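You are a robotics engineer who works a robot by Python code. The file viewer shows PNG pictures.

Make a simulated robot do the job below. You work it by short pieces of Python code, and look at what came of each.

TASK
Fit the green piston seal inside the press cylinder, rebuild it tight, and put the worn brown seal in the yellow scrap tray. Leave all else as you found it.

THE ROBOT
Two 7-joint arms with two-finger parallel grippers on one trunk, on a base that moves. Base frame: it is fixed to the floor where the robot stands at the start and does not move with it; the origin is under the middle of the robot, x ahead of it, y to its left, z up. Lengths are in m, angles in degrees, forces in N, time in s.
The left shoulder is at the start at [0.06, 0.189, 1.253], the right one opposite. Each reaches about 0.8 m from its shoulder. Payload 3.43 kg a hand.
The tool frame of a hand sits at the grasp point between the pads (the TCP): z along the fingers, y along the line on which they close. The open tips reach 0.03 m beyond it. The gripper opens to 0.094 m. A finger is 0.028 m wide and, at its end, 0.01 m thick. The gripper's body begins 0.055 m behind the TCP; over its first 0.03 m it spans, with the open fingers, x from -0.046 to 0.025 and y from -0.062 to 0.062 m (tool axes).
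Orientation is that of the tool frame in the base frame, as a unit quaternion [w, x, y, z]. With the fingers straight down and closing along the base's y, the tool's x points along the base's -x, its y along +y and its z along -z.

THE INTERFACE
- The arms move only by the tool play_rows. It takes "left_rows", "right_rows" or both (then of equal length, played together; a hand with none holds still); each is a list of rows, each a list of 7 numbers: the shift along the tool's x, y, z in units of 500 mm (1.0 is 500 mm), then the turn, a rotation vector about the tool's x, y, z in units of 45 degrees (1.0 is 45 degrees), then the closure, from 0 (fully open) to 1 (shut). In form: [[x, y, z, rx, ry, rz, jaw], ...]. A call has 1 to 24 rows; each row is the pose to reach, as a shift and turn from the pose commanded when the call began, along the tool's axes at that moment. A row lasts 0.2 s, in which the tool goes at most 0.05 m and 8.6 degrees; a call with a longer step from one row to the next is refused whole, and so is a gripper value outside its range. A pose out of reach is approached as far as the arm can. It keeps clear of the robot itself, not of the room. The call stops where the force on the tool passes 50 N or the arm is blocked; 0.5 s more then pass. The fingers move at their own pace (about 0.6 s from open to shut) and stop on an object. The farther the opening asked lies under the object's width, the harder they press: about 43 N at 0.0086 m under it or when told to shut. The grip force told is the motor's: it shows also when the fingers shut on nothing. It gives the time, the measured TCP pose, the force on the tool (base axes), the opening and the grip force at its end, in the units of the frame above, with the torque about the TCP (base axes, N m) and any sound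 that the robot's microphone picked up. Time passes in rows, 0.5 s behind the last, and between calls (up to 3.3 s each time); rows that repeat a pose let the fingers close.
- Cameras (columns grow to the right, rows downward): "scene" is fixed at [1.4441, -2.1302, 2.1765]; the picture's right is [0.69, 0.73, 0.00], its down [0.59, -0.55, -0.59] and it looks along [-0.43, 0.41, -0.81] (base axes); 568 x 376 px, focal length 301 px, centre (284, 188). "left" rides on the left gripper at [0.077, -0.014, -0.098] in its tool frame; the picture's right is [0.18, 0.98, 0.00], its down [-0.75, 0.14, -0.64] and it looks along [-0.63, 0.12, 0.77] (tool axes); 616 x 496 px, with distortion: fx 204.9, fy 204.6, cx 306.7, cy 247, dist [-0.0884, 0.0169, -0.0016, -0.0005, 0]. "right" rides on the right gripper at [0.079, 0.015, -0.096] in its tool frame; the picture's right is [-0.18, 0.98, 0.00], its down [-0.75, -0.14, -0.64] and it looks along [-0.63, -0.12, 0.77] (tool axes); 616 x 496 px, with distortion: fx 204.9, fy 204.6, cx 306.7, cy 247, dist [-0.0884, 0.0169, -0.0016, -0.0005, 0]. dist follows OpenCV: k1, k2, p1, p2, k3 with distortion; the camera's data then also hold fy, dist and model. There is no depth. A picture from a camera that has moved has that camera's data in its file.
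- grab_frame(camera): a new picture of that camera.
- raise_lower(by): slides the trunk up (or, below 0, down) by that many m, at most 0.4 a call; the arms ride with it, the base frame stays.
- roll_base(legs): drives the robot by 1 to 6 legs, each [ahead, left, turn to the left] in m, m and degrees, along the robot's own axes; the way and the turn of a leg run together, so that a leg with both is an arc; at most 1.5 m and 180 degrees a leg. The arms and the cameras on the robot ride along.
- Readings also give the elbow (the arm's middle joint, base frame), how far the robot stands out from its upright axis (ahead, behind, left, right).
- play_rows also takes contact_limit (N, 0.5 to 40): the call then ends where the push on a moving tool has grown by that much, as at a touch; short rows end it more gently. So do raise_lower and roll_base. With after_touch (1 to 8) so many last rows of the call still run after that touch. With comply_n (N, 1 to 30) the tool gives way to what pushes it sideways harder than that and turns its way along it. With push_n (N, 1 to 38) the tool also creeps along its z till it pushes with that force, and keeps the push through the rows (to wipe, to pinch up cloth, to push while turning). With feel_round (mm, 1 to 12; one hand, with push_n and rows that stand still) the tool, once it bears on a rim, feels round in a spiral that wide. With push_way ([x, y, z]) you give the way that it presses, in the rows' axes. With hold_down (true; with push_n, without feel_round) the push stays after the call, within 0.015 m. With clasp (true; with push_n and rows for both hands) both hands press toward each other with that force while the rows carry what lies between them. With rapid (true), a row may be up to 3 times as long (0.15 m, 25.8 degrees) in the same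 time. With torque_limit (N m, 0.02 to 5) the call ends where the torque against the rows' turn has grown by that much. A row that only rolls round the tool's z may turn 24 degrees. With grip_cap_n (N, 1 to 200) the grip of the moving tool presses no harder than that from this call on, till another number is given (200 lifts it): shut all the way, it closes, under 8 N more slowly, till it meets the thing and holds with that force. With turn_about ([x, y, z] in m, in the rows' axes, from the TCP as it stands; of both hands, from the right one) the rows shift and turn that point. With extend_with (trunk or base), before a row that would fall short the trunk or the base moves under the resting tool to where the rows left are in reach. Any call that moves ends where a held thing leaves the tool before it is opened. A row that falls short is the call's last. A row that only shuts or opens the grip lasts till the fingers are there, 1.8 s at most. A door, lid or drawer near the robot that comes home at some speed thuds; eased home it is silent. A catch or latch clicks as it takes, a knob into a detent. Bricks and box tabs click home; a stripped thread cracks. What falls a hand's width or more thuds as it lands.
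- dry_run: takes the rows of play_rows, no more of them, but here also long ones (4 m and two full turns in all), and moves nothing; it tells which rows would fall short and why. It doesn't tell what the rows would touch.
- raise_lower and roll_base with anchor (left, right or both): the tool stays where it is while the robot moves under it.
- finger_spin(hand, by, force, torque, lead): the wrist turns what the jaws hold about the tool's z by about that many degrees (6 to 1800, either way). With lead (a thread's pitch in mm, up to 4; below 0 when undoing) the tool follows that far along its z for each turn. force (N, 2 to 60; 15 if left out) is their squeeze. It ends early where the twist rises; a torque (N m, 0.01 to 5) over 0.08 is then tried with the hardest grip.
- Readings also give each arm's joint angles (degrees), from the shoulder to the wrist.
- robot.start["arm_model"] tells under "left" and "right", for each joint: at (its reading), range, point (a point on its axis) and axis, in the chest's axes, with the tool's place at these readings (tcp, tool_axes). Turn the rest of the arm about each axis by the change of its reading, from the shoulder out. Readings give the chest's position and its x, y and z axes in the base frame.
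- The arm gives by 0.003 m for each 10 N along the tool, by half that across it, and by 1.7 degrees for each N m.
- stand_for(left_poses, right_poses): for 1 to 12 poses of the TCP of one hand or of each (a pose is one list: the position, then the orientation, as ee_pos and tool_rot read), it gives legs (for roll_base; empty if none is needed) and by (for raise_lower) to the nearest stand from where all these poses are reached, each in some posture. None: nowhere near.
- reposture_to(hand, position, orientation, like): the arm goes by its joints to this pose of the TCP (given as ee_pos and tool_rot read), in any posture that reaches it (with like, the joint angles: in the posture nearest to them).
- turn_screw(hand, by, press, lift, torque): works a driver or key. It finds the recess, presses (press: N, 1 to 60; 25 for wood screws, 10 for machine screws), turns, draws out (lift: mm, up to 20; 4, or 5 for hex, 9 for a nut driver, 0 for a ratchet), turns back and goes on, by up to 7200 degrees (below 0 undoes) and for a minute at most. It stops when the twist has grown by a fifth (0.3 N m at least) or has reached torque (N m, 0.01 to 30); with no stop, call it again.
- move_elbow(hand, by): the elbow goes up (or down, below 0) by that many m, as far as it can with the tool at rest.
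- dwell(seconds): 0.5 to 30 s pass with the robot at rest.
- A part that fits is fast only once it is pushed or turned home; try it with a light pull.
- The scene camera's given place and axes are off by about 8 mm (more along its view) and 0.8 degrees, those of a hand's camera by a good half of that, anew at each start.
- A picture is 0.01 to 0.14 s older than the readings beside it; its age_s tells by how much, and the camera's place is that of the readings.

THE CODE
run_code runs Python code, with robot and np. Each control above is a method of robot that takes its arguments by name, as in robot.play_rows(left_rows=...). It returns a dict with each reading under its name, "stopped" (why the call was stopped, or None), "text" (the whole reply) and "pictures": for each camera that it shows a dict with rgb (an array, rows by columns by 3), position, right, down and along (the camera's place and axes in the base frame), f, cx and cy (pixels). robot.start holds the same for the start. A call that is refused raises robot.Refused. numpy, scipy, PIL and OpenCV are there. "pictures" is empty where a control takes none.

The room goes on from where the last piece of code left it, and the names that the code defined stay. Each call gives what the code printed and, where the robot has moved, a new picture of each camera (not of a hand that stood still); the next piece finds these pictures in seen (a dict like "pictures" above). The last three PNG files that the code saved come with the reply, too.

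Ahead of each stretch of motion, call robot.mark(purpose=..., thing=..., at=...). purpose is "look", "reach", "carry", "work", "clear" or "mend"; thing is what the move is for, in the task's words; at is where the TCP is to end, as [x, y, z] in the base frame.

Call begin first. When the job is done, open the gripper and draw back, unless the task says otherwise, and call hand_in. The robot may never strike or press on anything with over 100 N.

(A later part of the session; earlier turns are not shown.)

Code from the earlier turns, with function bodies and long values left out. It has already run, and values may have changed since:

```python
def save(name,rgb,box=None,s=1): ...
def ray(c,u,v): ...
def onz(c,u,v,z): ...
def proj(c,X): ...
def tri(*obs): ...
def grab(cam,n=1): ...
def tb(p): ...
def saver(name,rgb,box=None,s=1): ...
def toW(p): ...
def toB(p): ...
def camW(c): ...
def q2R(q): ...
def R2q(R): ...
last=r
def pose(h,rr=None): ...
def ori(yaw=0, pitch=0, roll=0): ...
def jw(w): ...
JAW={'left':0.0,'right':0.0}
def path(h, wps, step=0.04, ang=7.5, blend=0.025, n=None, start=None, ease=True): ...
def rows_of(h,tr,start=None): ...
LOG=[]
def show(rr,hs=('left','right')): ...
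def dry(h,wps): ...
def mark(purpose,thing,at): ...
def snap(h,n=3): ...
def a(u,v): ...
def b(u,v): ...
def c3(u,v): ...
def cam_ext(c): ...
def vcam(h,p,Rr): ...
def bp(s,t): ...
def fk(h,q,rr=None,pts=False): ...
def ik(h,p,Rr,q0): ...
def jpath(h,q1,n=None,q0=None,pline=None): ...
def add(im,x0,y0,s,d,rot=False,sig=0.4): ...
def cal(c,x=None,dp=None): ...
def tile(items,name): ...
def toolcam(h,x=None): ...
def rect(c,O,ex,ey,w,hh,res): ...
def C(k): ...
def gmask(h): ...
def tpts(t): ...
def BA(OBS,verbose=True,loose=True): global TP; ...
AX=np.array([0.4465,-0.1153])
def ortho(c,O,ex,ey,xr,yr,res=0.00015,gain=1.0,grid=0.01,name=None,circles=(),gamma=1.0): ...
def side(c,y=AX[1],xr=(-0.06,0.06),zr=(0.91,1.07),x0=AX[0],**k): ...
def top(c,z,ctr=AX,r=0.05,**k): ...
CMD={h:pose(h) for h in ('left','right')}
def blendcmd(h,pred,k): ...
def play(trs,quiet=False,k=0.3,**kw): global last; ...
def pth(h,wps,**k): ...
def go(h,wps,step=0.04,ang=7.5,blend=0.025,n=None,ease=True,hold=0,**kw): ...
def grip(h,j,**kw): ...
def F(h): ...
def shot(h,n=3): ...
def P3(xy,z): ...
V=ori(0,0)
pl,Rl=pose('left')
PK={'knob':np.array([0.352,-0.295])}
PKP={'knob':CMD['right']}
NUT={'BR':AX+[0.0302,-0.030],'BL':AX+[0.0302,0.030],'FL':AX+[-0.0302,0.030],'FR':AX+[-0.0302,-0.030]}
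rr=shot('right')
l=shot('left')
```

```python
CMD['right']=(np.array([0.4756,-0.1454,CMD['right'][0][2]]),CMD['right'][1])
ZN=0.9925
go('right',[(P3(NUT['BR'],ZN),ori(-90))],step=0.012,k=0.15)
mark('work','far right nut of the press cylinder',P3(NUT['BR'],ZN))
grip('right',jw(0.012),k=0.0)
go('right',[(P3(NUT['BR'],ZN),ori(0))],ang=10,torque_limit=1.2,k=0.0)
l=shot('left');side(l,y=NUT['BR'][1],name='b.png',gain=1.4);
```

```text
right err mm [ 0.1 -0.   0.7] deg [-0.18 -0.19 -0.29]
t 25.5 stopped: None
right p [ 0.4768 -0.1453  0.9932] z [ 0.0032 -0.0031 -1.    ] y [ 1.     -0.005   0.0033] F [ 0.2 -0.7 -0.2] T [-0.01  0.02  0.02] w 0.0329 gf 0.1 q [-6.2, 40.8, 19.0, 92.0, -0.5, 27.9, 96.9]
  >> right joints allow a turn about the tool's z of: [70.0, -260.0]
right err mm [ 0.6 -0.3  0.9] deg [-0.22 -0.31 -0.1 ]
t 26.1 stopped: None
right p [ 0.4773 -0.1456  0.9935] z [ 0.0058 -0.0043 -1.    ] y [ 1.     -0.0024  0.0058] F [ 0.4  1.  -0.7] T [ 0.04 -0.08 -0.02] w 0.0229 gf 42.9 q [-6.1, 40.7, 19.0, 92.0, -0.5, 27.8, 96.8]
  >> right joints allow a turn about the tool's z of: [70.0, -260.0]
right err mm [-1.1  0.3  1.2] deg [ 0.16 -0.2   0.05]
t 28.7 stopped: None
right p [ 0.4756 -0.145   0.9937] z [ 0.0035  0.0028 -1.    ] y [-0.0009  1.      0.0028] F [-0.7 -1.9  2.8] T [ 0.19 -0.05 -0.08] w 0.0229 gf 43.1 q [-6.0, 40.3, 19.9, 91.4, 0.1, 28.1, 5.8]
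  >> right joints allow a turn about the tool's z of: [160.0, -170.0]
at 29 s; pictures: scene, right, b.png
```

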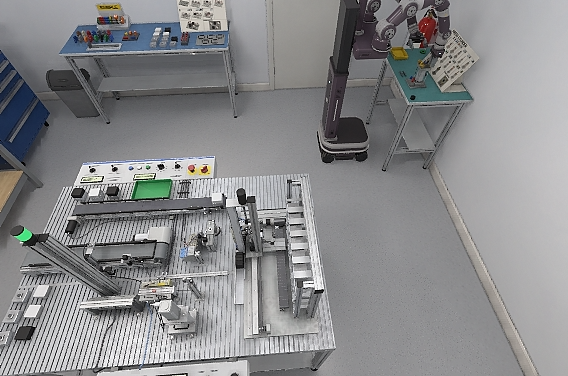

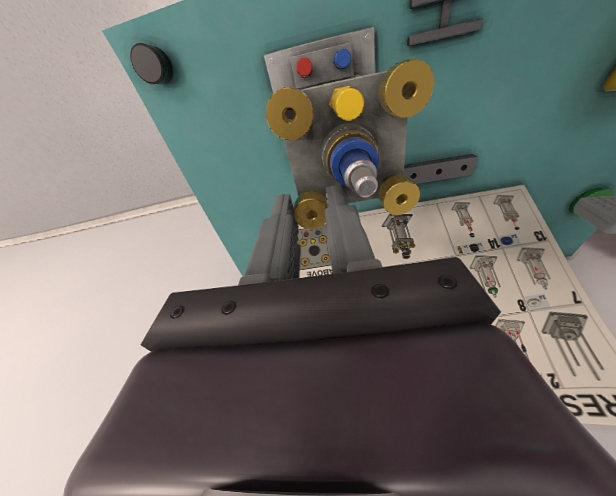

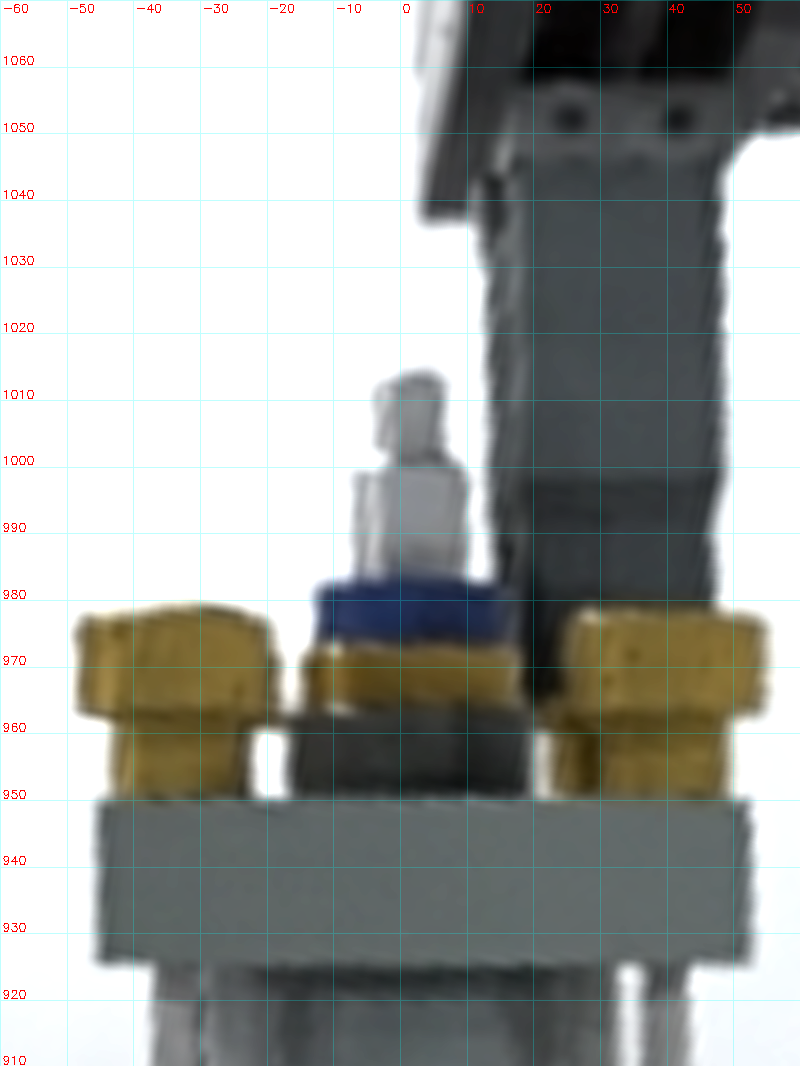

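```python
def seg(p0,p1,a0,a1,j,stepdeg=23):
    n=int(np.ceil(abs(a1-a0)/stepdeg))
    return [(np.array(p0)+(np.array(p1)-np.array(p0))*(i+1)/n,ori(a0+(a1-a0)*(i+1)/n),j) for i in range(n)]
JO=jw(0.030);JC=jw(0.012)
def stroke(h,xy,z,a0,a1,rise,quiet=True,**kw):
    # hand is shut at a1: open, wind back to a0, shut, turn to a1
    p=CMD[h][0];q=P3(xy,z)
    t=[(p,ori(a1),JO)]+seg(p,q,a1,a0,JO)+[(q,ori(a0),JO),(q,ori(a0),JC)]+seg(q,q+[0,0,rise],a0,a1,JC)
    rr=play({h:t+[t[-1]]*0},quiet=quiet,k=0.0,**kw)
    print('t',rr['time_s'],'z cmd %.4f'%CMD[h][0][2],'p',pose(h)[0],'F',F(h).round(1),'Tz',rr[h+'_wrist_torque'][2],'w',rr[h+'_gripper_width'],rr['stopped'],[l_ for l_ in rr['text'].split('\n') if 'heard' in l_])
    return rr
for i in range(3):
    stroke('right',NUT['BR'],ZN+0.0005*(i+1),-90,0,0.0005)
    if last['stopped']: break
rr=shot('right');l=shot('left')
top(rr,0.9715,name='a.png',res=0.00012,circles=[(sx*.03,sy*.0302,.012) for sx in (1,-1) for sy in (1,-1)]);
```

```text
t 32.1 z cmd 0.9935 p [ 0.4751 -0.1451  0.9935] F [ 0.  -1.3  0. ] Tz -0.01 w 0.0229 None []
t 35.5 z cmd 0.9940 p [ 0.4773 -0.1451  0.9941] F [ 0.8 -1.7  0.7] Tz 0.04 w 0.0229 None []
t 39.3 z cmd 0.9945 p [ 0.4777 -0.1456  0.9944] F [ 3.5 -0.9  0. ] Tz -0.06 w 0.0229 None []
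at 39 s; pictures: scene, a.png
```

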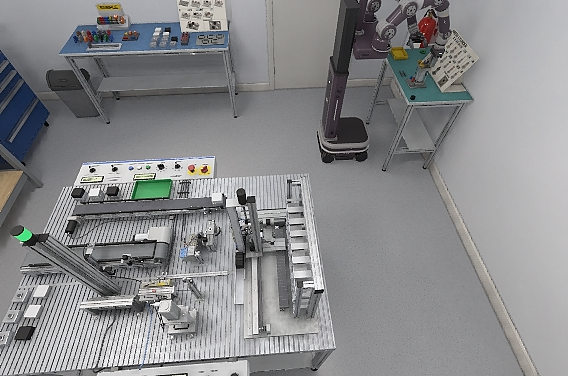

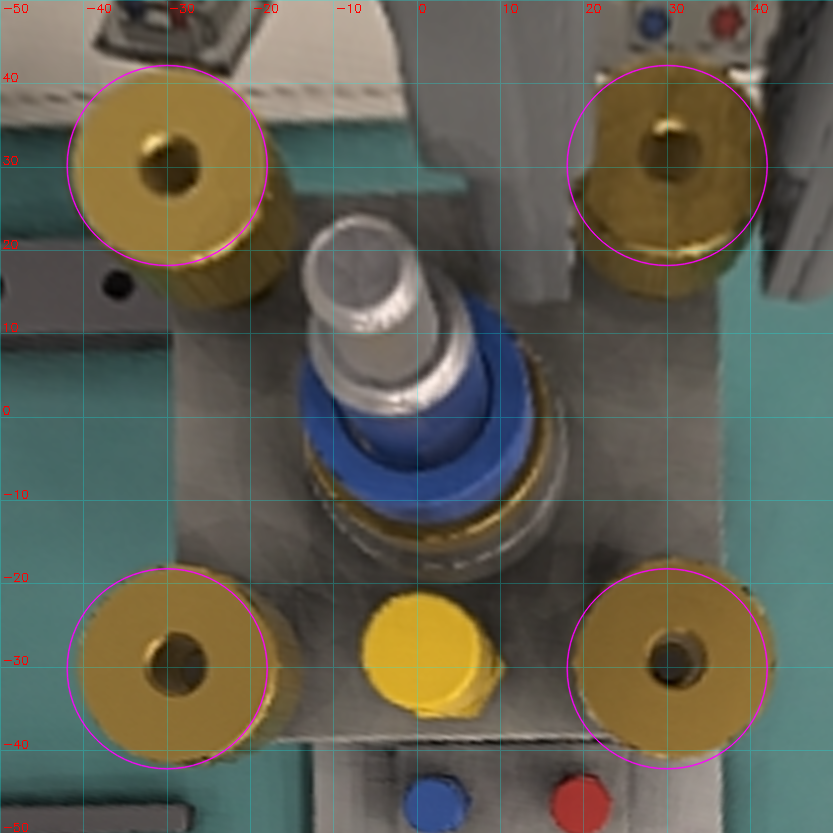

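```python
ns=4
while ns<12:
    stroke('right',NUT['BR'],ZN+0.0005*ns,-90,0,0.0025);ns+=1
    if last['stopped'] or F('right')[2]>-2.0: break
print(ns)
rr=shot('right');l=shot('left')
top(rr,0.9715,name='a.png',res=0.00012,circles=[(sx*.03,sy*.0302,.012) for sx in (1,-1) for sy in (1,-1)]);
side(l,y=NUT['BR'][1],name='b.png',gain=1.4);
```

```text
t 43.1 z cmd 0.9970 p [ 0.4774 -0.1451  0.9961] F [ 0.1 -0.9 -6.1] Tz -0.04 w 0.0229 None []
t 46.9 z cmd 0.9975 p [ 0.4769 -0.1451  0.996 ] F [-0.3 -0.7 -6.1] Tz -0.01 w 0.0229 None []
t 50.6 z cmd 0.9980 p [ 0.4765 -0.1447  0.9957] F [ 0.3 -0.8 -5.7] Tz -0.02 w 0.0229 None []
t 54.8 z cmd 0.9985 p [ 0.4768 -0.1447  0.9962] F [-0.7  1.4 -5.3] Tz 0.0 w 0.0229 None []
t 58.3 z cmd 0.9990 p [ 0.4763 -0.1452  0.9971] F [ 0.1 -0.  -5. ] Tz 0.0 w 0.0229 None []
t 62.1 z cmd 0.9995 p [ 0.4773 -0.1444  0.9992] F [ 0.9  1.3 -6. ] Tz 0.0 w 0.0229 None []
t 65.6 z cmd 1.0000 p [ 0.4771 -0.1452  0.9987] F [ 4.2 -1.2 -4.7] Tz -0.04 w 0.0229 None []
t 69.9 z cmd 1.0005 p [ 0.4775 -0.1453  0.9994] F [-0.1 -0.3 -3.3] Tz 0.0 w 0.0229 None []
12
at 70 s; pictures: scene, right, a.png, b.png
```

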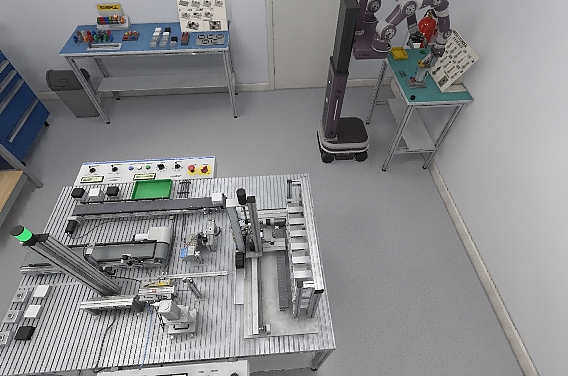

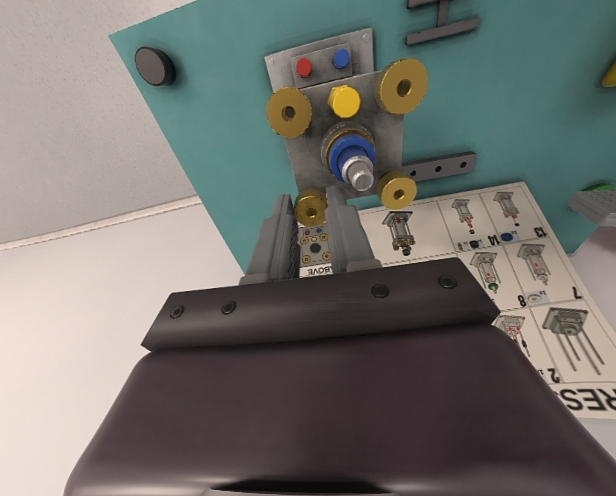

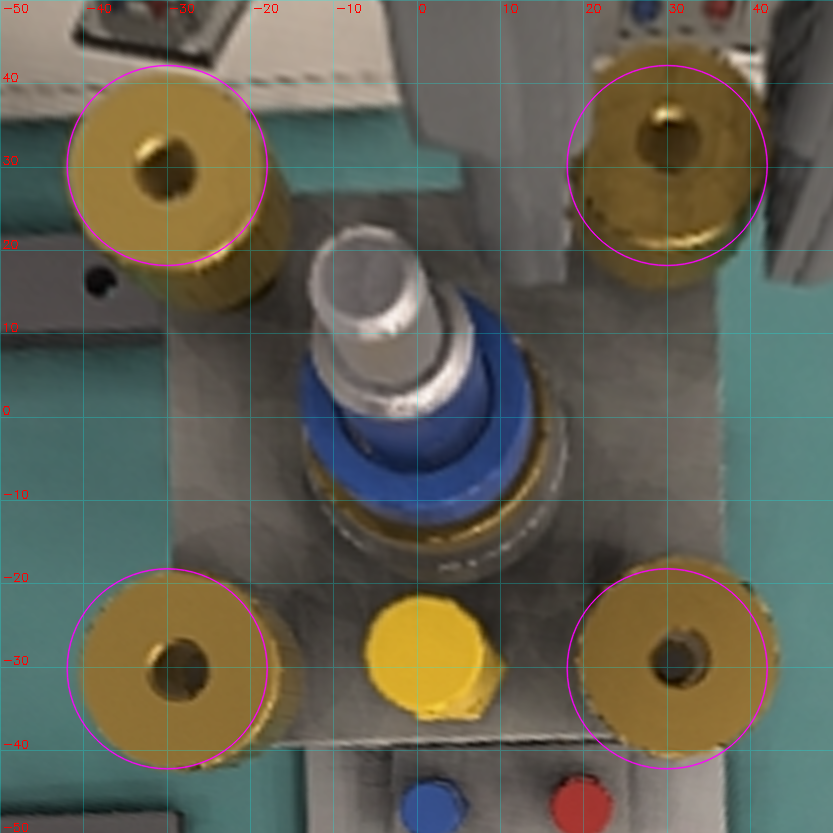

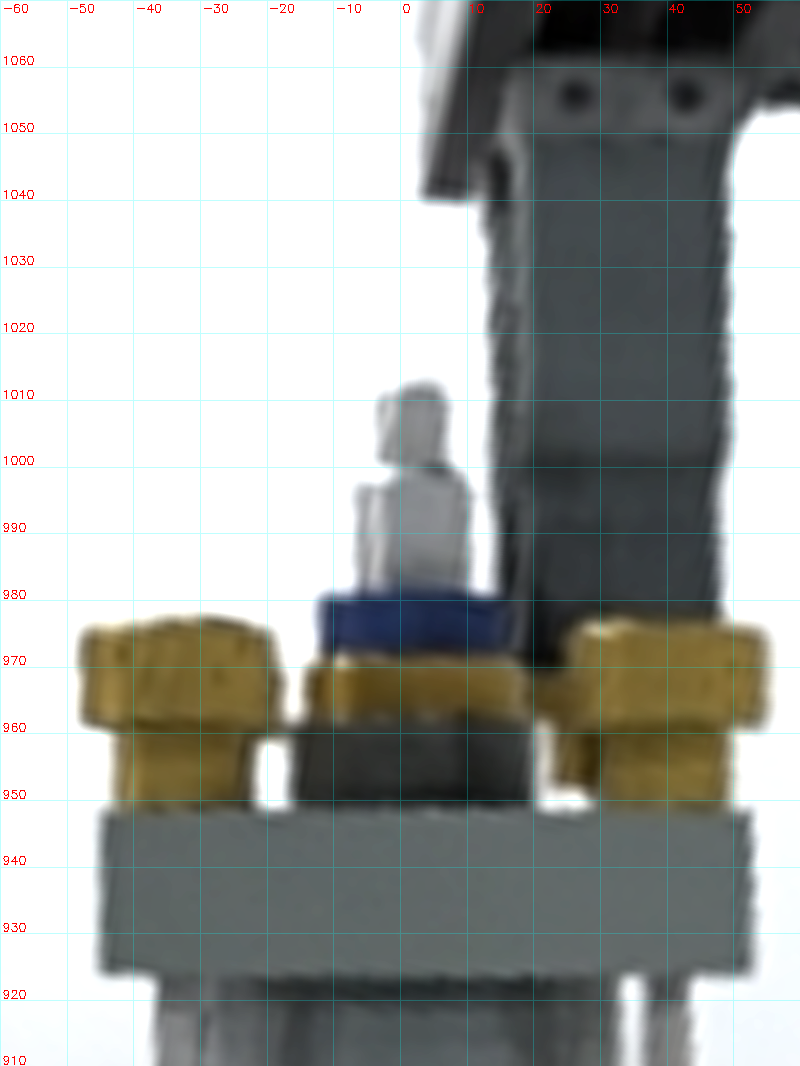

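```python
import time
t0=time.time()
while ns<24:
    stroke('right',NUT['BR'],ZN+0.001+0.00025*ns,-90,0,0.0025);ns+=1
    if last['stopped'] or F('right')[2]>-2.0: break
print(ns,time.time()-t0)
rr=shot('right');l=shot('left')
top(rr,0.9715,name='a.png',res=0.00012,circles=[(sx*.03,sy*.0302,.012) for sx in (1,-1) for sy in (1,-1)]);
side(l,y=NUT['BR'][1],name='b.png',gain=1.4);
```

```text
t 73.2 z cmd 0.9990 p [ 0.4769 -0.1459  0.9978] F [-0.1 -0.8 -8.3] Tz 0.03 w 0.0229 None []
t 76.9 z cmd 0.9992 p [ 0.4767 -0.146   0.9982] F [-0.1 -1.3 -3.9] Tz -0.02 w 0.0228 None []
t 80.2 z cmd 0.9995 p [ 0.4775 -0.146   0.9979] F [ 0.1 -0.3 -7.9] Tz -0.01 w 0.0228 None []
t 84.1 z cmd 0.9998 p [ 0.477  -0.1459  0.9972] F [ 2.7 -2.  -4.9] Tz -0.02 w 0.0228 None []
t 88.1 z cmd 1.0000 p [ 0.4778 -0.1448  1.0016] F [ 1.  -1.2  0.1] Tz 0.0 w 0.0228 None []
17 29.52128291130066
at 88 s; pictures: scene, a.png, b.png
```

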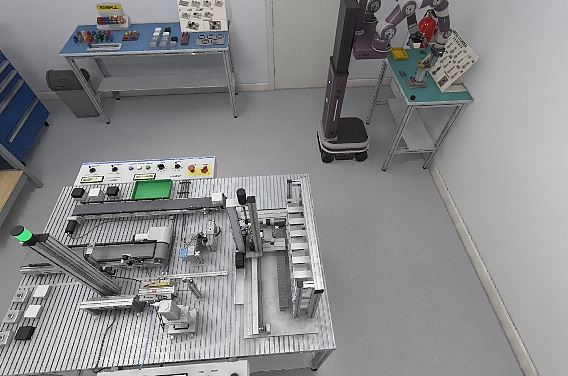

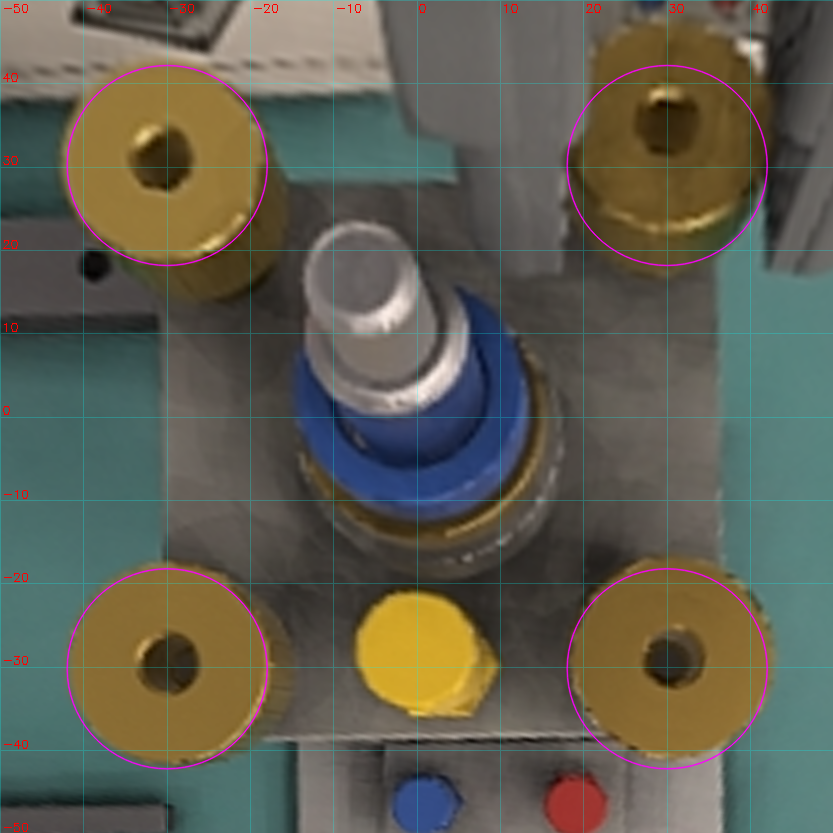

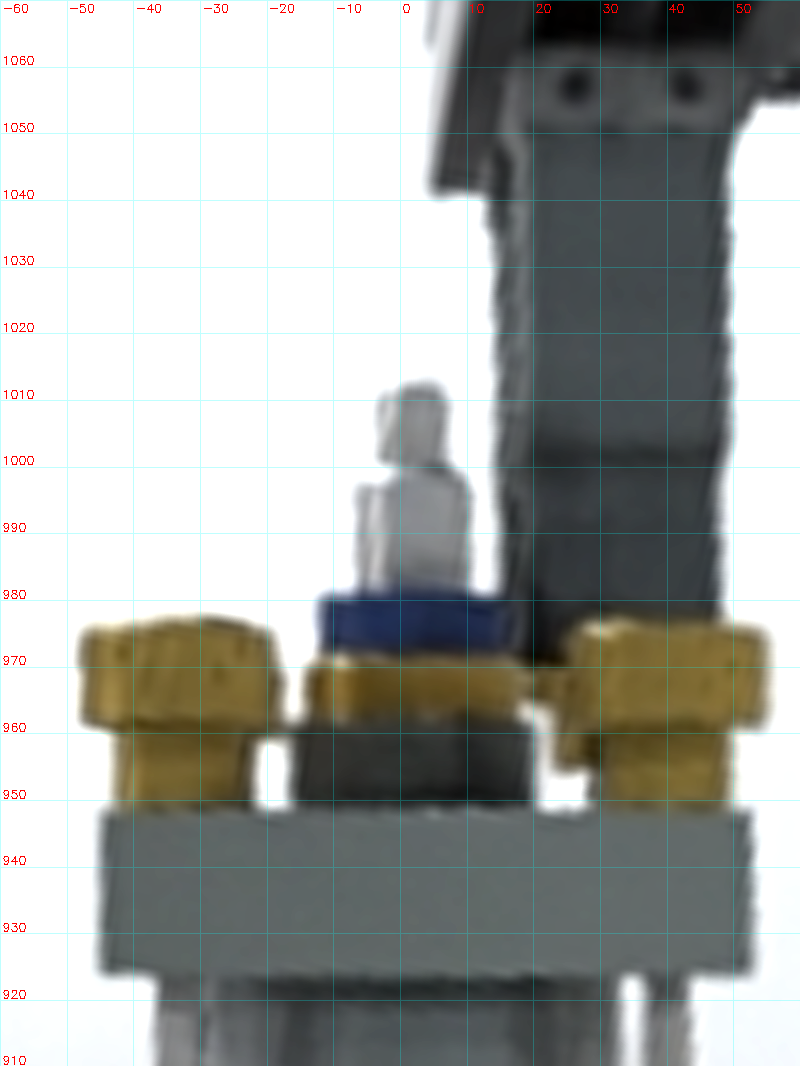

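```python
PK.update({'BR':np.array([0.44,-0.295]),'BL':np.array([0.44,-0.24]),'FL':np.array([0.395,-0.24]),'FR':np.array([0.395,-0.295])})
mark('carry','far right nut of the press cylinder',P3(PK['BR'],0.842))
go('right',[(P3(NUT['BR'],1.026),V)],step=0.012,contact_limit=8,k=0.2)
l=shot('left');rr=shot('right');side(l,y=NUT['BR'][1],name='b.png',gain=1.4);
save('a.png',rr['rgb'],(240,100,420,260),6)
```

```text
right err mm [-0.2  1.4 -0.2] deg [0.05 0.1  0.15]
t 89.7 stopped: None
right p [ 0.4765 -0.1439  1.0258] z [-0.0018  0.0008 -1.    ] y [-0.0027  1.      0.0008] F [ 0.3  0.1 -0.4] T [-0.03 -0.01  0.03] w 0.0228 gf 43.1 q [-6.0, 30.8, 29.6, 85.4, 0.2, 34.1, 5.7]
  >> right joints allow a turn about the tool's z of: [160.0, -170.0]
at 90 s; pictures: scene, right, b.png, a.png
```

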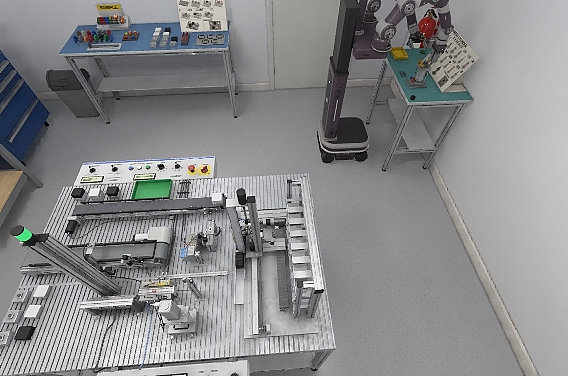

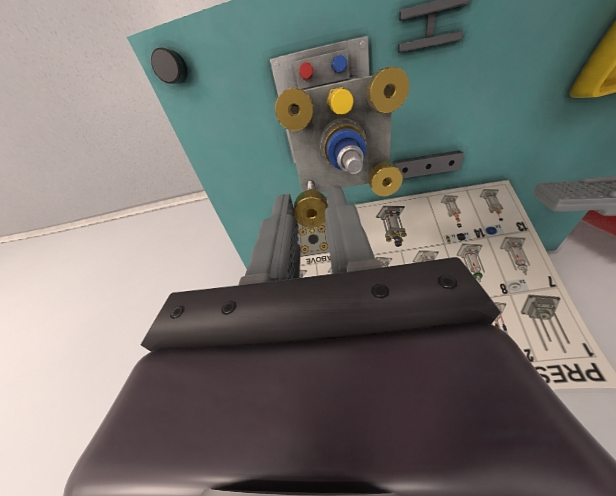

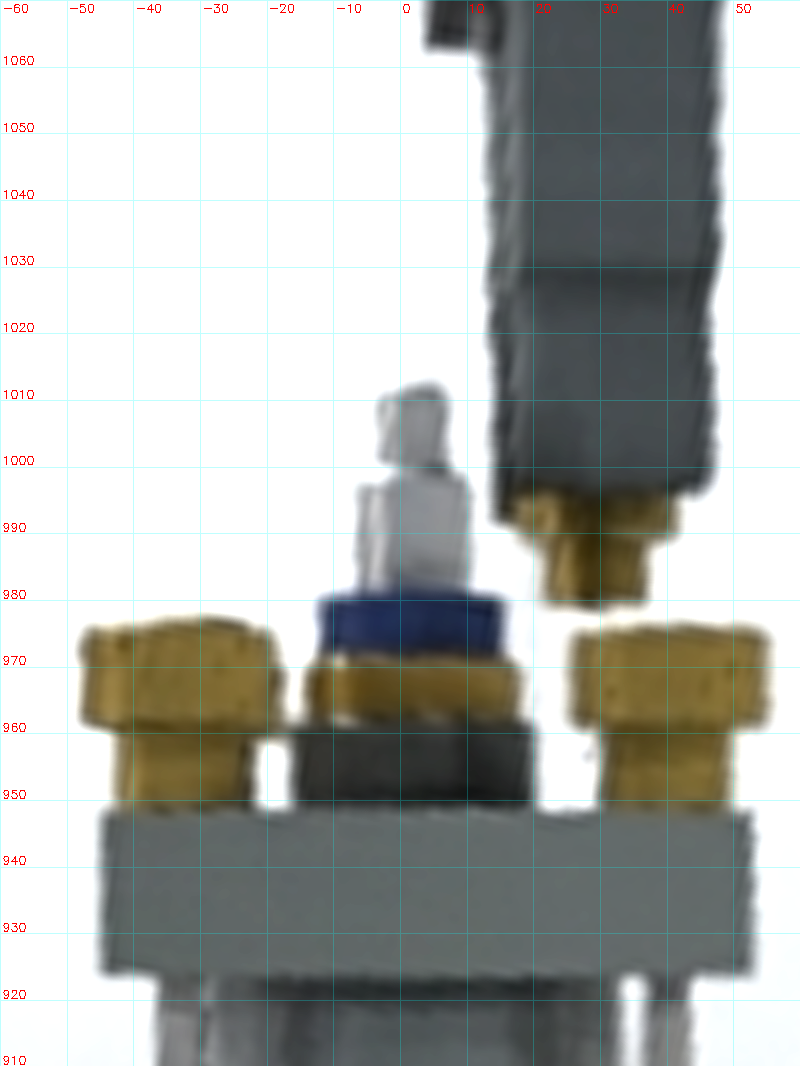

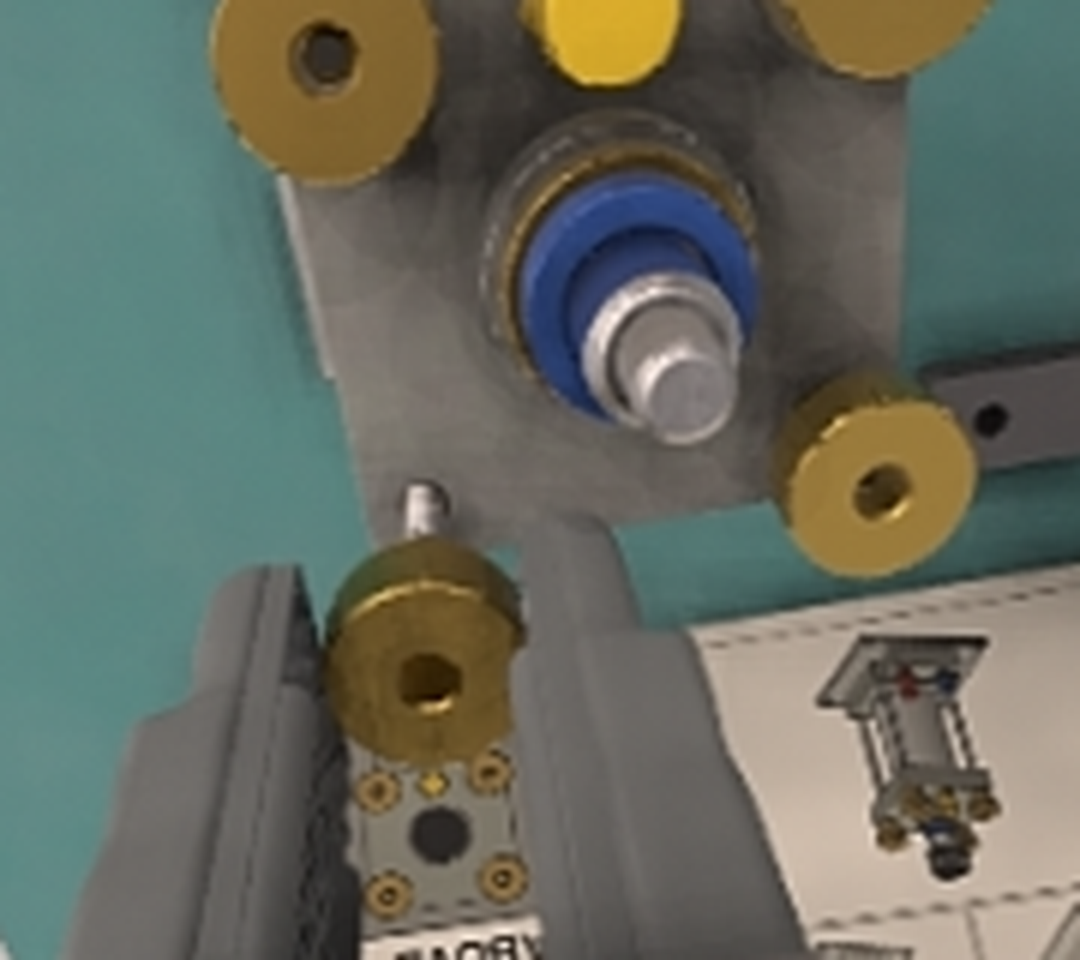

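```python
def setdown(h,key,zt,Rr,xy=None,lim=3):
    xy=PK[key] if xy is None else xy
    go(h,[(P3(xy,zt-0.004),Rr)],step=0.0025,ease=False,contact_limit=lim,quiet=True)
    print('down',pose(h)[0],F(h).round(1),last['stopped'])
    CMD[h]=(P3(xy,CMD[h][0][2]),Rr);PKP[key]=CMD[h]
go('right',[([0.462,-0.235,1.02],V),(P3(PK['BR'],0.92),V),(P3(PK['BR'],0.85),V)],blend=0.05)
setdown('right','BR',0.843,V)
mark('clear','far right nut of the press cylinder',P3(PK['BR'],0.88))
grip('right',jw(0.034),quiet=True)
rr=shot('right');save('a.png',rr['rgb'],(240,100,420,260),5)
```

```text
right err mm [-1.2  0.1 -0.3] deg [0.05 0.1  0.15]
t 92.4 stopped: None
right p [ 0.4388 -0.2949  0.8497] z [-0.0018  0.0008 -1.    ] y [-0.0027  1.      0.0008] F [-0.3 -0.4 -1.2] T [-0.04 -0.02  0.  ] w 0.0228 gf 43.3 q [15.7, 54.2, 36.7, 73.6, 0.4, 15.5, -16.2]
  >> right joints allow a turn about the tool's z of: [180.0, -150.0]
down [ 0.4401 -0.2946  0.8451] [-0.7 -0.4  0.2] stopped in row 5 (right hand): the force on the tool changed by as much as was asked; the commanded pose now lies on the row's line, as far along as the tool got
at 94 s; pictures: scene, right, a.png
```

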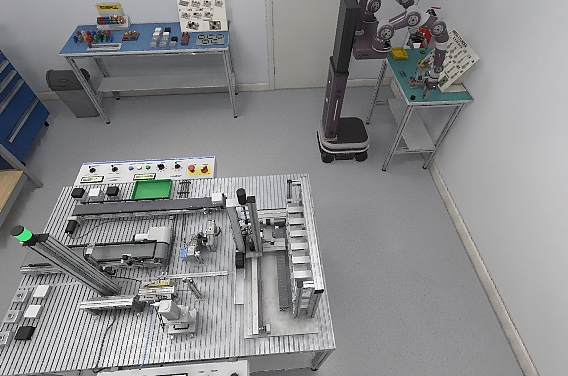

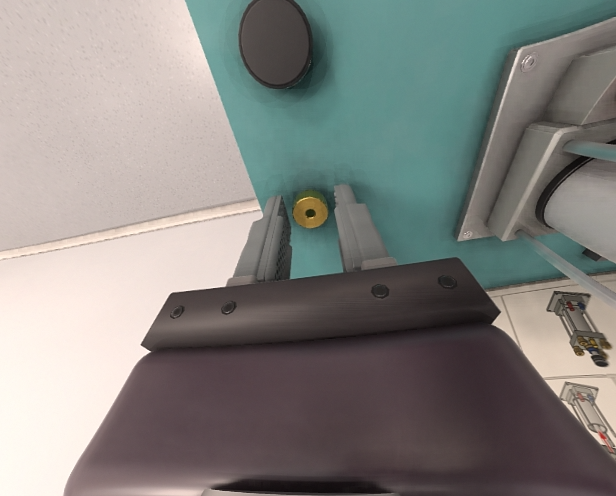

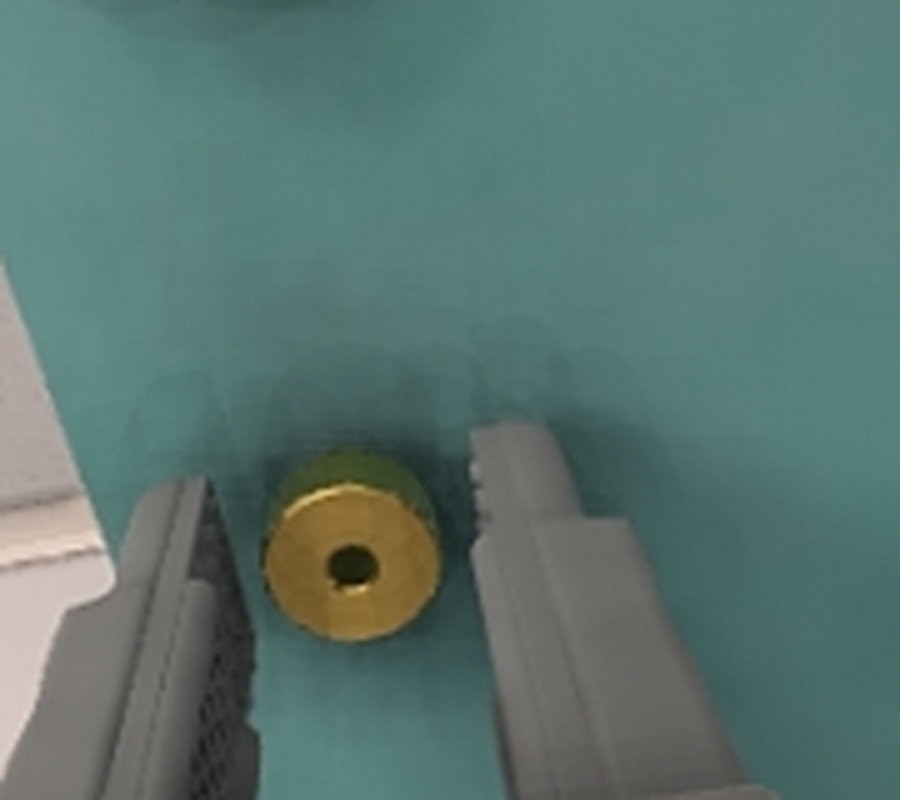

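```python
SIL=AX+[-0.029,0.0]
def tcpn(key,psi,e,z): return P3(NUT[key],z)+e*ori(psi).apply([1,0,0])
def clear(key,psi,e,w):
    Rr=ori(psi);p=tcpn(key,psi,e,0);out=[]
    for c,rad,th in [(SIL,0.0065,0.0105),(AX,0.015,0.0105),(AX,0.0075,0.0145)]+[(NUT[k],0.012,0.0105) for k in NUT if k!=key]:
        q=Rr.inv().apply(P3(c,0)-p);dx=max(abs(q[0])-0.014,0);y=abs(q[1]);dy=max(w/2-y,y-w/2-th,0)
        out.append(np.hypot(dx,dy)-rad)
    return round(min(out)*1000,1)
for key,e,rg in [('FL',0.007,range(-130,-10,10)),('FR',0.007,range(20,140,10)),('BL',-0.006,range(-40,140,10)),('BR',-0.006,range(-130,50,10))]:
    print(key,[(a_,float(clear(key,a_,e,0.029))) for a_ in rg])
SP={'FL':(-118,-28,0.007),'FR':(28,118,0.007),'BL':(-15,105,-0.006),'BR':(-105,15,-0.006)}
a0,a1,e=SP['FL']
mark('reach','near left nut of the press cylinder',tcpn('FL',a0,e,ZN))
go('right',[(P3(PK['BR'],0.89),V),([0.42,-0.23,1.045],ori(-60)),(tcpn('FL',a0,e,1.048),ori(a0),jw(0.03)),(tcpn('FL',a0,e,1.012),ori(a0),jw(0.03))],blend=0.04,ang=8)
rr=shot('right');l=shot('left')
CN=[(sx*.03,sy*.0302,.012) for sx in (1,-1) for sy in (1,-1)]
top(rr,0.9715,name='a.png',res=0.00012,circles=CN);
side(l,y=NUT['FL'][1],name='b.png',gain=1.4);
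```

```text
FL [(-130, 2.4), (-120, 1.6), (-110, 2.4), (-100, 5.0), (-90, 8.6), (-80, 12.8), (-70, 15.8), (-60, 13.1), (-50, 10.3), (-40, 6.7), (-30, 2.5), (-20, -1.3)]
FR [(20, -1.3), (30, 2.5), (40, 6.7), (50, 10.3), (60, 13.1), (70, 15.8), (80, 12.8), (90, 8.6), (100, 5.0), (110, 2.4), (120, 1.6), (130, 2.4)]
BL [(-40, 2.4), (-30, 1.4), (-20, 1.9), (-10, 4.2), (0, 7.8), (10, 12.0), (20, 15.6), (30, 18.4), (40, 21.1), (50, 21.0), (60, 18.2), (70, 15.5), (80, 11.8), (90, 7.6), (100, 4.1), (110, 1.8), (120, 1.4), (130, 2.4)]
BR [(-130, 2.4), (-120, 1.4), (-110, 1.8), (-100, 4.1), (-90, 7.6), (-80, 11.8), (-70, 15.5), (-60, 18.2), (-50, 21.0), (-40, 21.1), (-30, 18.4), (-20, 15.6), (-10, 12.0), (0, 7.8), (10, 4.2), (20, 1.9), (30, 1.4), (40, 2.4)]
right err mm [1.5 1.9 0.7] deg [ 0.11  0.01 -0.3 ]
t 98.5 stopped: None
right p [ 0.421  -0.0773  1.0127] z [-0.0002  0.002  -1.    ] y [ 0.8805 -0.474  -0.0011] F [0.2 0.1 0.8] T [0.02 0.01 0.03] w 0.0298 gf 0.1 q [-17.1, 25.5, 34.4, 93.3, 0.2, 26.8, 135.0]
  >> right joints allow a turn about the tool's z of: [30.0, -300.0]
at 98 s; pictures: scene, right, a.png, b.png
```

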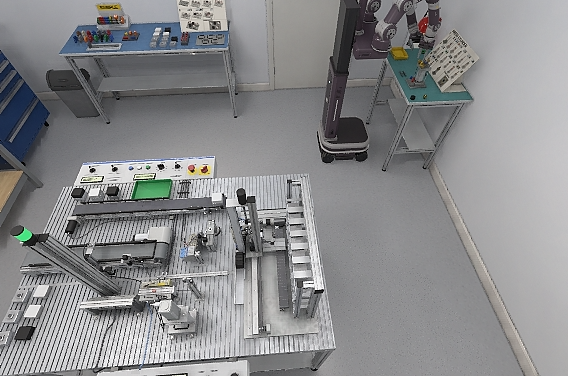

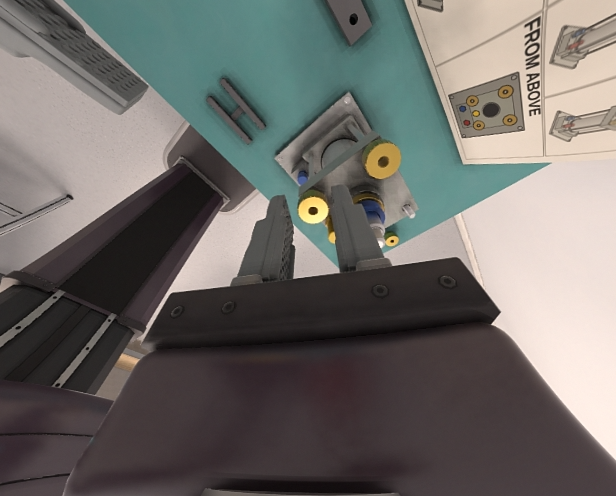

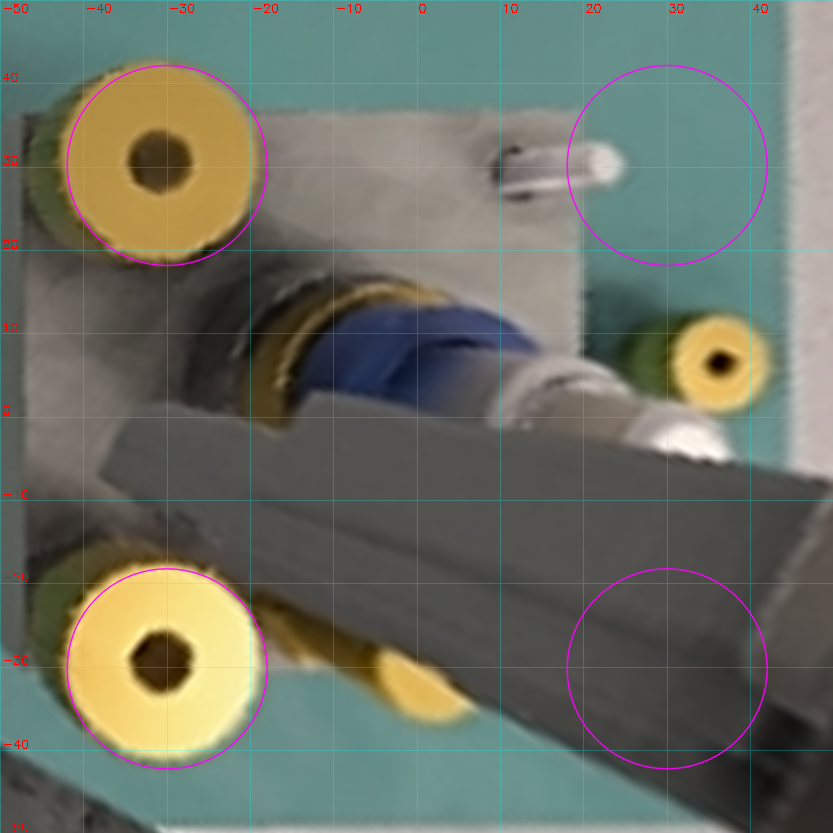

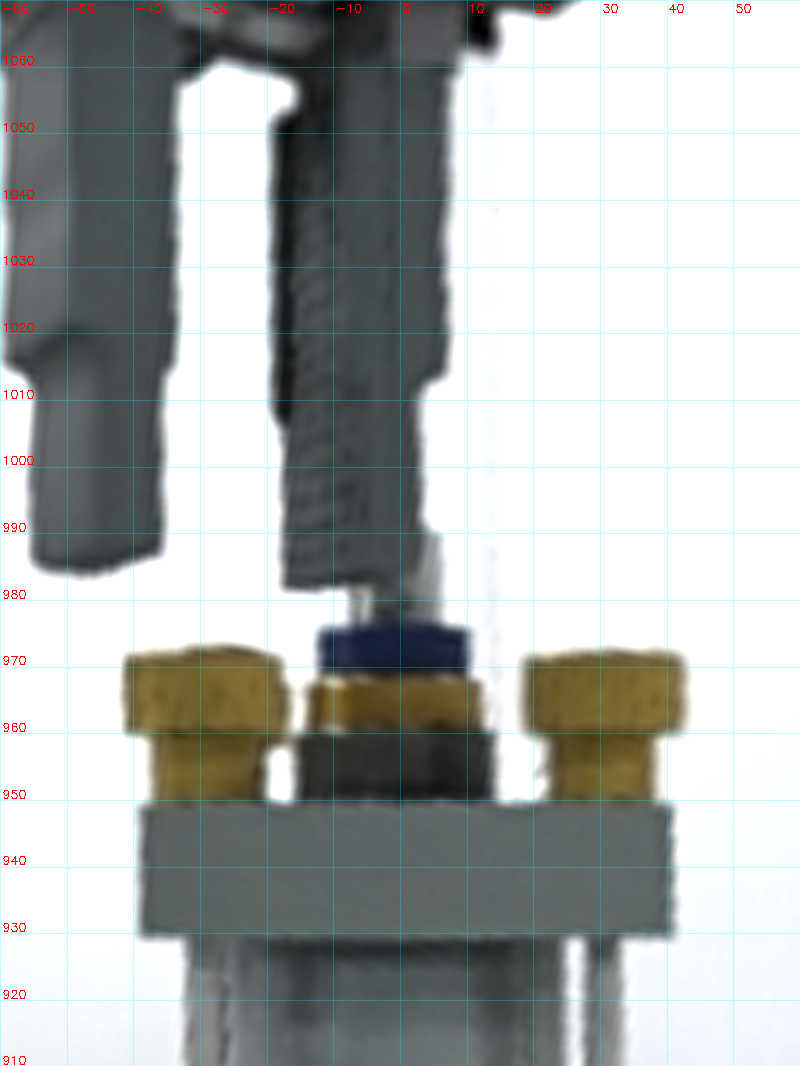

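```python
def setcmd(h,xy): CMD[h]=(P3(xy,CMD[h][0][2]),CMD[h][1])
setcmd('right',[0.4204,-0.0781])
JO=jw(0.029)
def arc(key,e,a0,a1,z0,z1,j,stepdeg=23.5):
    n=int(np.ceil(abs(a1-a0)/stepdeg))
    return [(tcpn(key,a0+(a1-a0)*(i+1)/n,e,z0+(z1-z0)*(i+1)/n),ori(a0+(a1-a0)*(i+1)/n),j) for i in range(n)]
def rep(h='right'):
    rr=last
    print('t',rr['time_s'],'zc %.4f'%CMD[h][0][2],'e',((pose(h)[0]-CMD[h][0])*1000).round(1),'F',F(h).round(1),'Tz',rr[h+'_wrist_torque'][2],'w',rr[h+'_gripper_width'],(rr['stopped'] or '')[:90],[l_ for l_ in rr['text'].split('\n') if 'heard' in l_])
def nstroke(key,e,afrom,a0,a1,z,rise,**kw):
    h='right';p=CMD[h][0]
    t=[(p,CMD[h][1],JO)]+arc(key,e,afrom,a0,p[2],z,JO)+[(tcpn(key,a0,e,z),ori(a0),JO),(tcpn(key,a0,e,z),ori(a0),JC)]+arc(key,e,a0,a1,z,z+rise,JC)
    play({h:t},quiet=True,k=0.0,**kw);rep()
key='FL';a0,a1,e=SP[key]
go('right',[(tcpn(key,a0,e,ZN),ori(a0),JO)],step=0.01,k=0.0,contact_limit=6,quiet=True);rep()
mark('work','near left nut of the press cylinder',tcpn(key,a1,e,ZN+0.004))
if not last['stopped']:
    grip('right',JC,k=0.0,quiet=True);rep()
    play({'right':arc(key,e,a0,a1,ZN,ZN+0.0003,JC,12)},quiet=True,k=0.0,torque_limit=1.2);rep()
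rr=shot('right');top(rr,0.9715,name='a.png',res=0.00012,circles=CN);
```

```text
t 99.9 zc 0.9925 e [-0.2  0.3 -1.5] F [ 0.3 -0.1 -0.1] Tz 0.0 w 0.0298  []
t 101.0 zc 0.9925 e [ 0.6  0.4 -0.7] F [3.9 0.4 0.5] Tz 0.0 w 0.0228  []
t 103.0 zc 0.9928 e [-1.2 -0.5 -1. ] F [4.7 0.8 0.4] Tz -0.03 w 0.0228  []
at 103 s; pictures: scene, right, a.png
```

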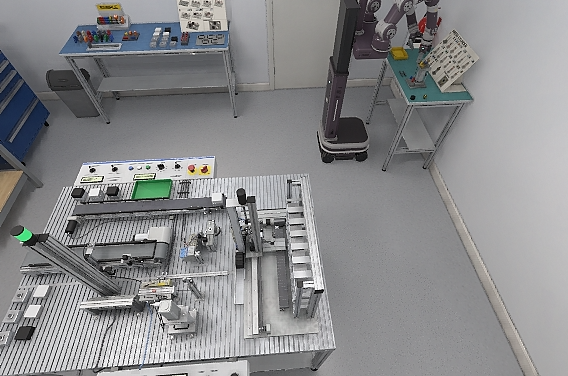

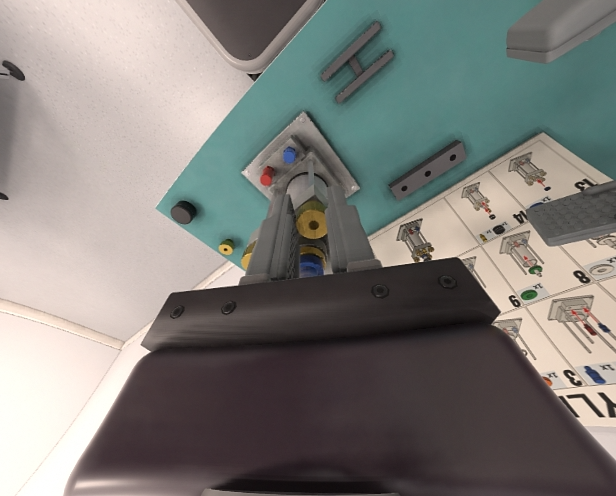

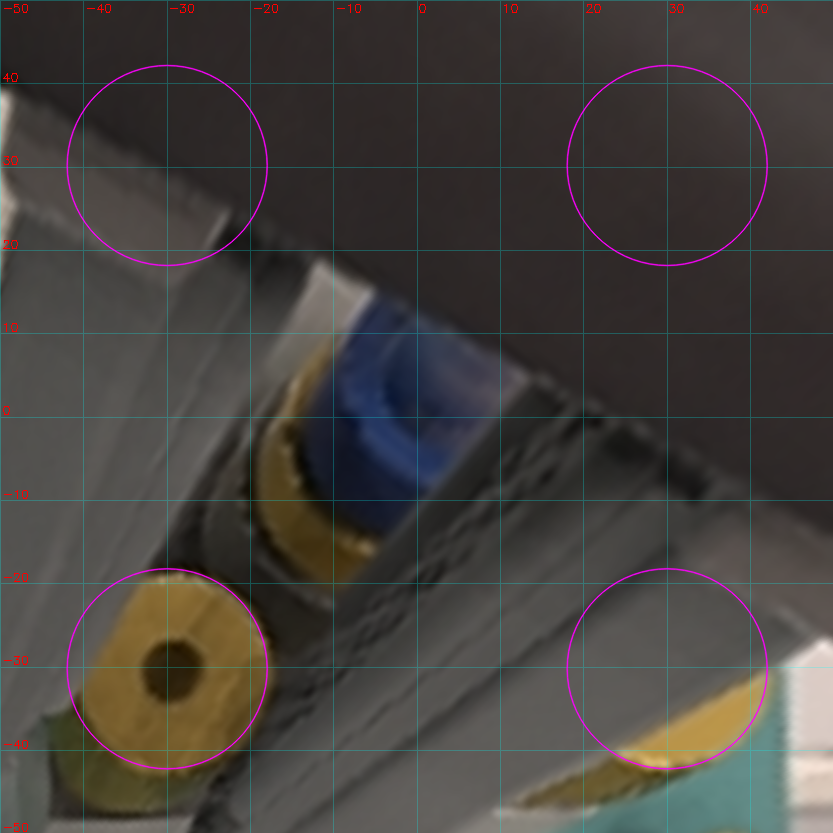

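```python
def recentre(h='right',g=0.5):
    f=F(h);CMD[h]=(CMD[h][0]-g*0.00015*np.array([f[0],f[1],0]),CMD[h][1])
def undo(key,done,maxdeg=1900):
    a0,a1,e=SP[key];span=a1-a0
    while done<maxdeg:
        recentre()
        z=ZN+done/360*0.001;pull=0.002 if done+span>1430 else 0
        nstroke(key,e,a1,a0,a1,z,span/360*0.001+pull);done+=span
        if last['stopped']: return done,False
        if pull and F('right')[2]>-2.0: return done,True
    return done,False
recentre(g=0.5)
print(undo('FL',90))
l=shot('left');side(l,y=NUT['FL'][1],name='b.png',gain=1.4);
```

```text
Traceback (most recent call last):
  File "code31", line 14, in <module>
    print(undo('FL',90))
          ~~~~^^^^^^^^^
  File "code31", line 9, in undo
    nstroke(key,e,a1,a0,a1,z,span/360*0.001+pull);done+=span
    ~~~~~~~^^^^^^^^^^^^^^^^^^^^^^^^^^^^^^^^^^^^^^
  File "code30", line 14, in nstroke
    play({h:t},quiet=True,k=0.0,**kw);rep()
    ~~~~^^^^^^^^^^^^^^^^^^^^^^^^^^^^^
  File "code18", line 13, in play
    last=robot.play_rows(**args,**kw)
Refused: row 2 steps farther than a row can; nothing moved
at 103 s; pictures: scene
```

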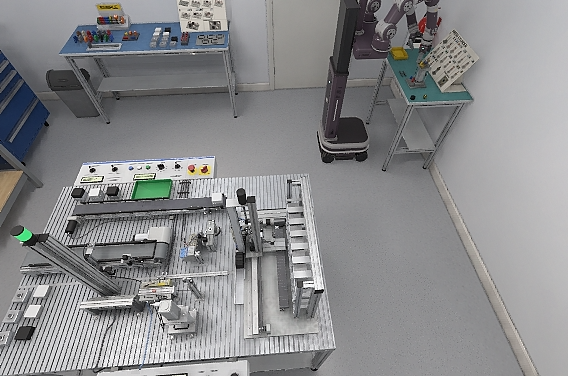

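```python
def rows_of(h,tr,start=None,about=None):
    p0,R0=start or pose(h);a_=np.zeros(3) if about is None else np.array(about,float)
    return [[float(x) for x in list(R0.inv().apply(p+Rr.apply(a_)-p0-R0.apply(a_))/0.5)+list(np.degrees((R0.inv()*Rr).as_rotvec())/45)+[j]] for p,Rr,j in tr]
def play(trs,quiet=False,k=0.3,**kw):
    global last
    N=max(len(t) for t in trs.values())
    trs={h:t+[t[-1]]*(N-len(t)) for h,t in trs.items()}
    nk=int(np.ceil(N/24));sz=int(np.ceil(N/nk))
    for i in range(0,N,sz):
        args={h+'_rows':rows_of(h,t[i:i+sz],CMD[h],kw.get('turn_about')) for h,t in trs.items()}
        last=robot.play_rows(**args,**kw)
        for h,t in trs.items():
            e=t[min(i+sz,N)-1];JAW[h]=e[2];CMD[h]=(np.array(e[0]),e[1])
        if last['stopped']: break
    for h in trs:
        pm,Rm=pose(h);err=pm-CMD[h][0];ea=np.degrees((Rm*CMD[h][1].inv()).as_rotvec())
        LOG.append((h,last['time_s'],CMD[h],pose(h)))
        if not quiet: print(h,'err mm',(err*1000).round(1),'deg',ea.round(2))
        special=last['stopped'] or any(x in kw for x in ('push_n','comply_n')) or np.linalg.norm(err)>0.006
        blendcmd(h,CMD[h],1.0 if special else k)
    if not quiet: show(last,tuple(trs))
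    return last
SD=[23.5,20.1,18.1,15.1,13,11.3]
def nstroke(key,e,afrom,a0,a1,z,rise,**kw):
    h='right';p=CMD[h][0]
    while True:
        t=[(p,CMD[h][1],JO)]+arc(key,e,afrom,a0,p[2],z,JO,SD[0])+[(tcpn(key,a0,e,z),ori(a0),JO),(tcpn(key,a0,e,z),ori(a0),JC)]+arc(key,e,a0,a1,z,z+rise,JC,SD[0])
        try:
            play({h:t},quiet=True,k=0.0,turn_about=[-e,0,0],**kw);break
        except robot.Refused as ex:
            print(SD[0],ex)
            if len(SD)==1: raise
            SD.pop(0)
    rep()
print(undo('FL',90,400))
```

```text
23.5 row 2 steps farther than a row can; nothing moved
20.1 row 2 steps farther than a row can; nothing moved
18.1 row 2 steps farther than a row can; nothing moved
15.1 row 2 steps farther than a row can; nothing moved
13 row 2 steps farther than a row can; nothing moved
11.3 row 2 steps farther than a row can; nothing moved
Traceback (most recent call last):
  File "code32", line 36, in <module>
    print(undo('FL',90,400))
          ~~~~^^^^^^^^^^^^^
  File "code31", line 9, in undo
    nstroke(key,e,a1,a0,a1,z,span/360*0.001+pull);done+=span
    ~~~~~~~^^^^^^^^^^^^^^^^^^^^^^^^^^^^^^^^^^^^^^
  File "code32", line 30, in nstroke
    play({h:t},quiet=True,k=0.0,turn_about=[-e,0,0],**kw);break
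    ~~~~^^^^^^^^^^^^^^^^^^^^^^^^^^^^^^^^^^^^^^^^^^^^^^^^^
  File "code32", line 12, in play
    last=robot.play_rows(**args,**kw)
Refused: row 2 steps farther than a row can; nothing moved
at 103 s; pictures: scene
```

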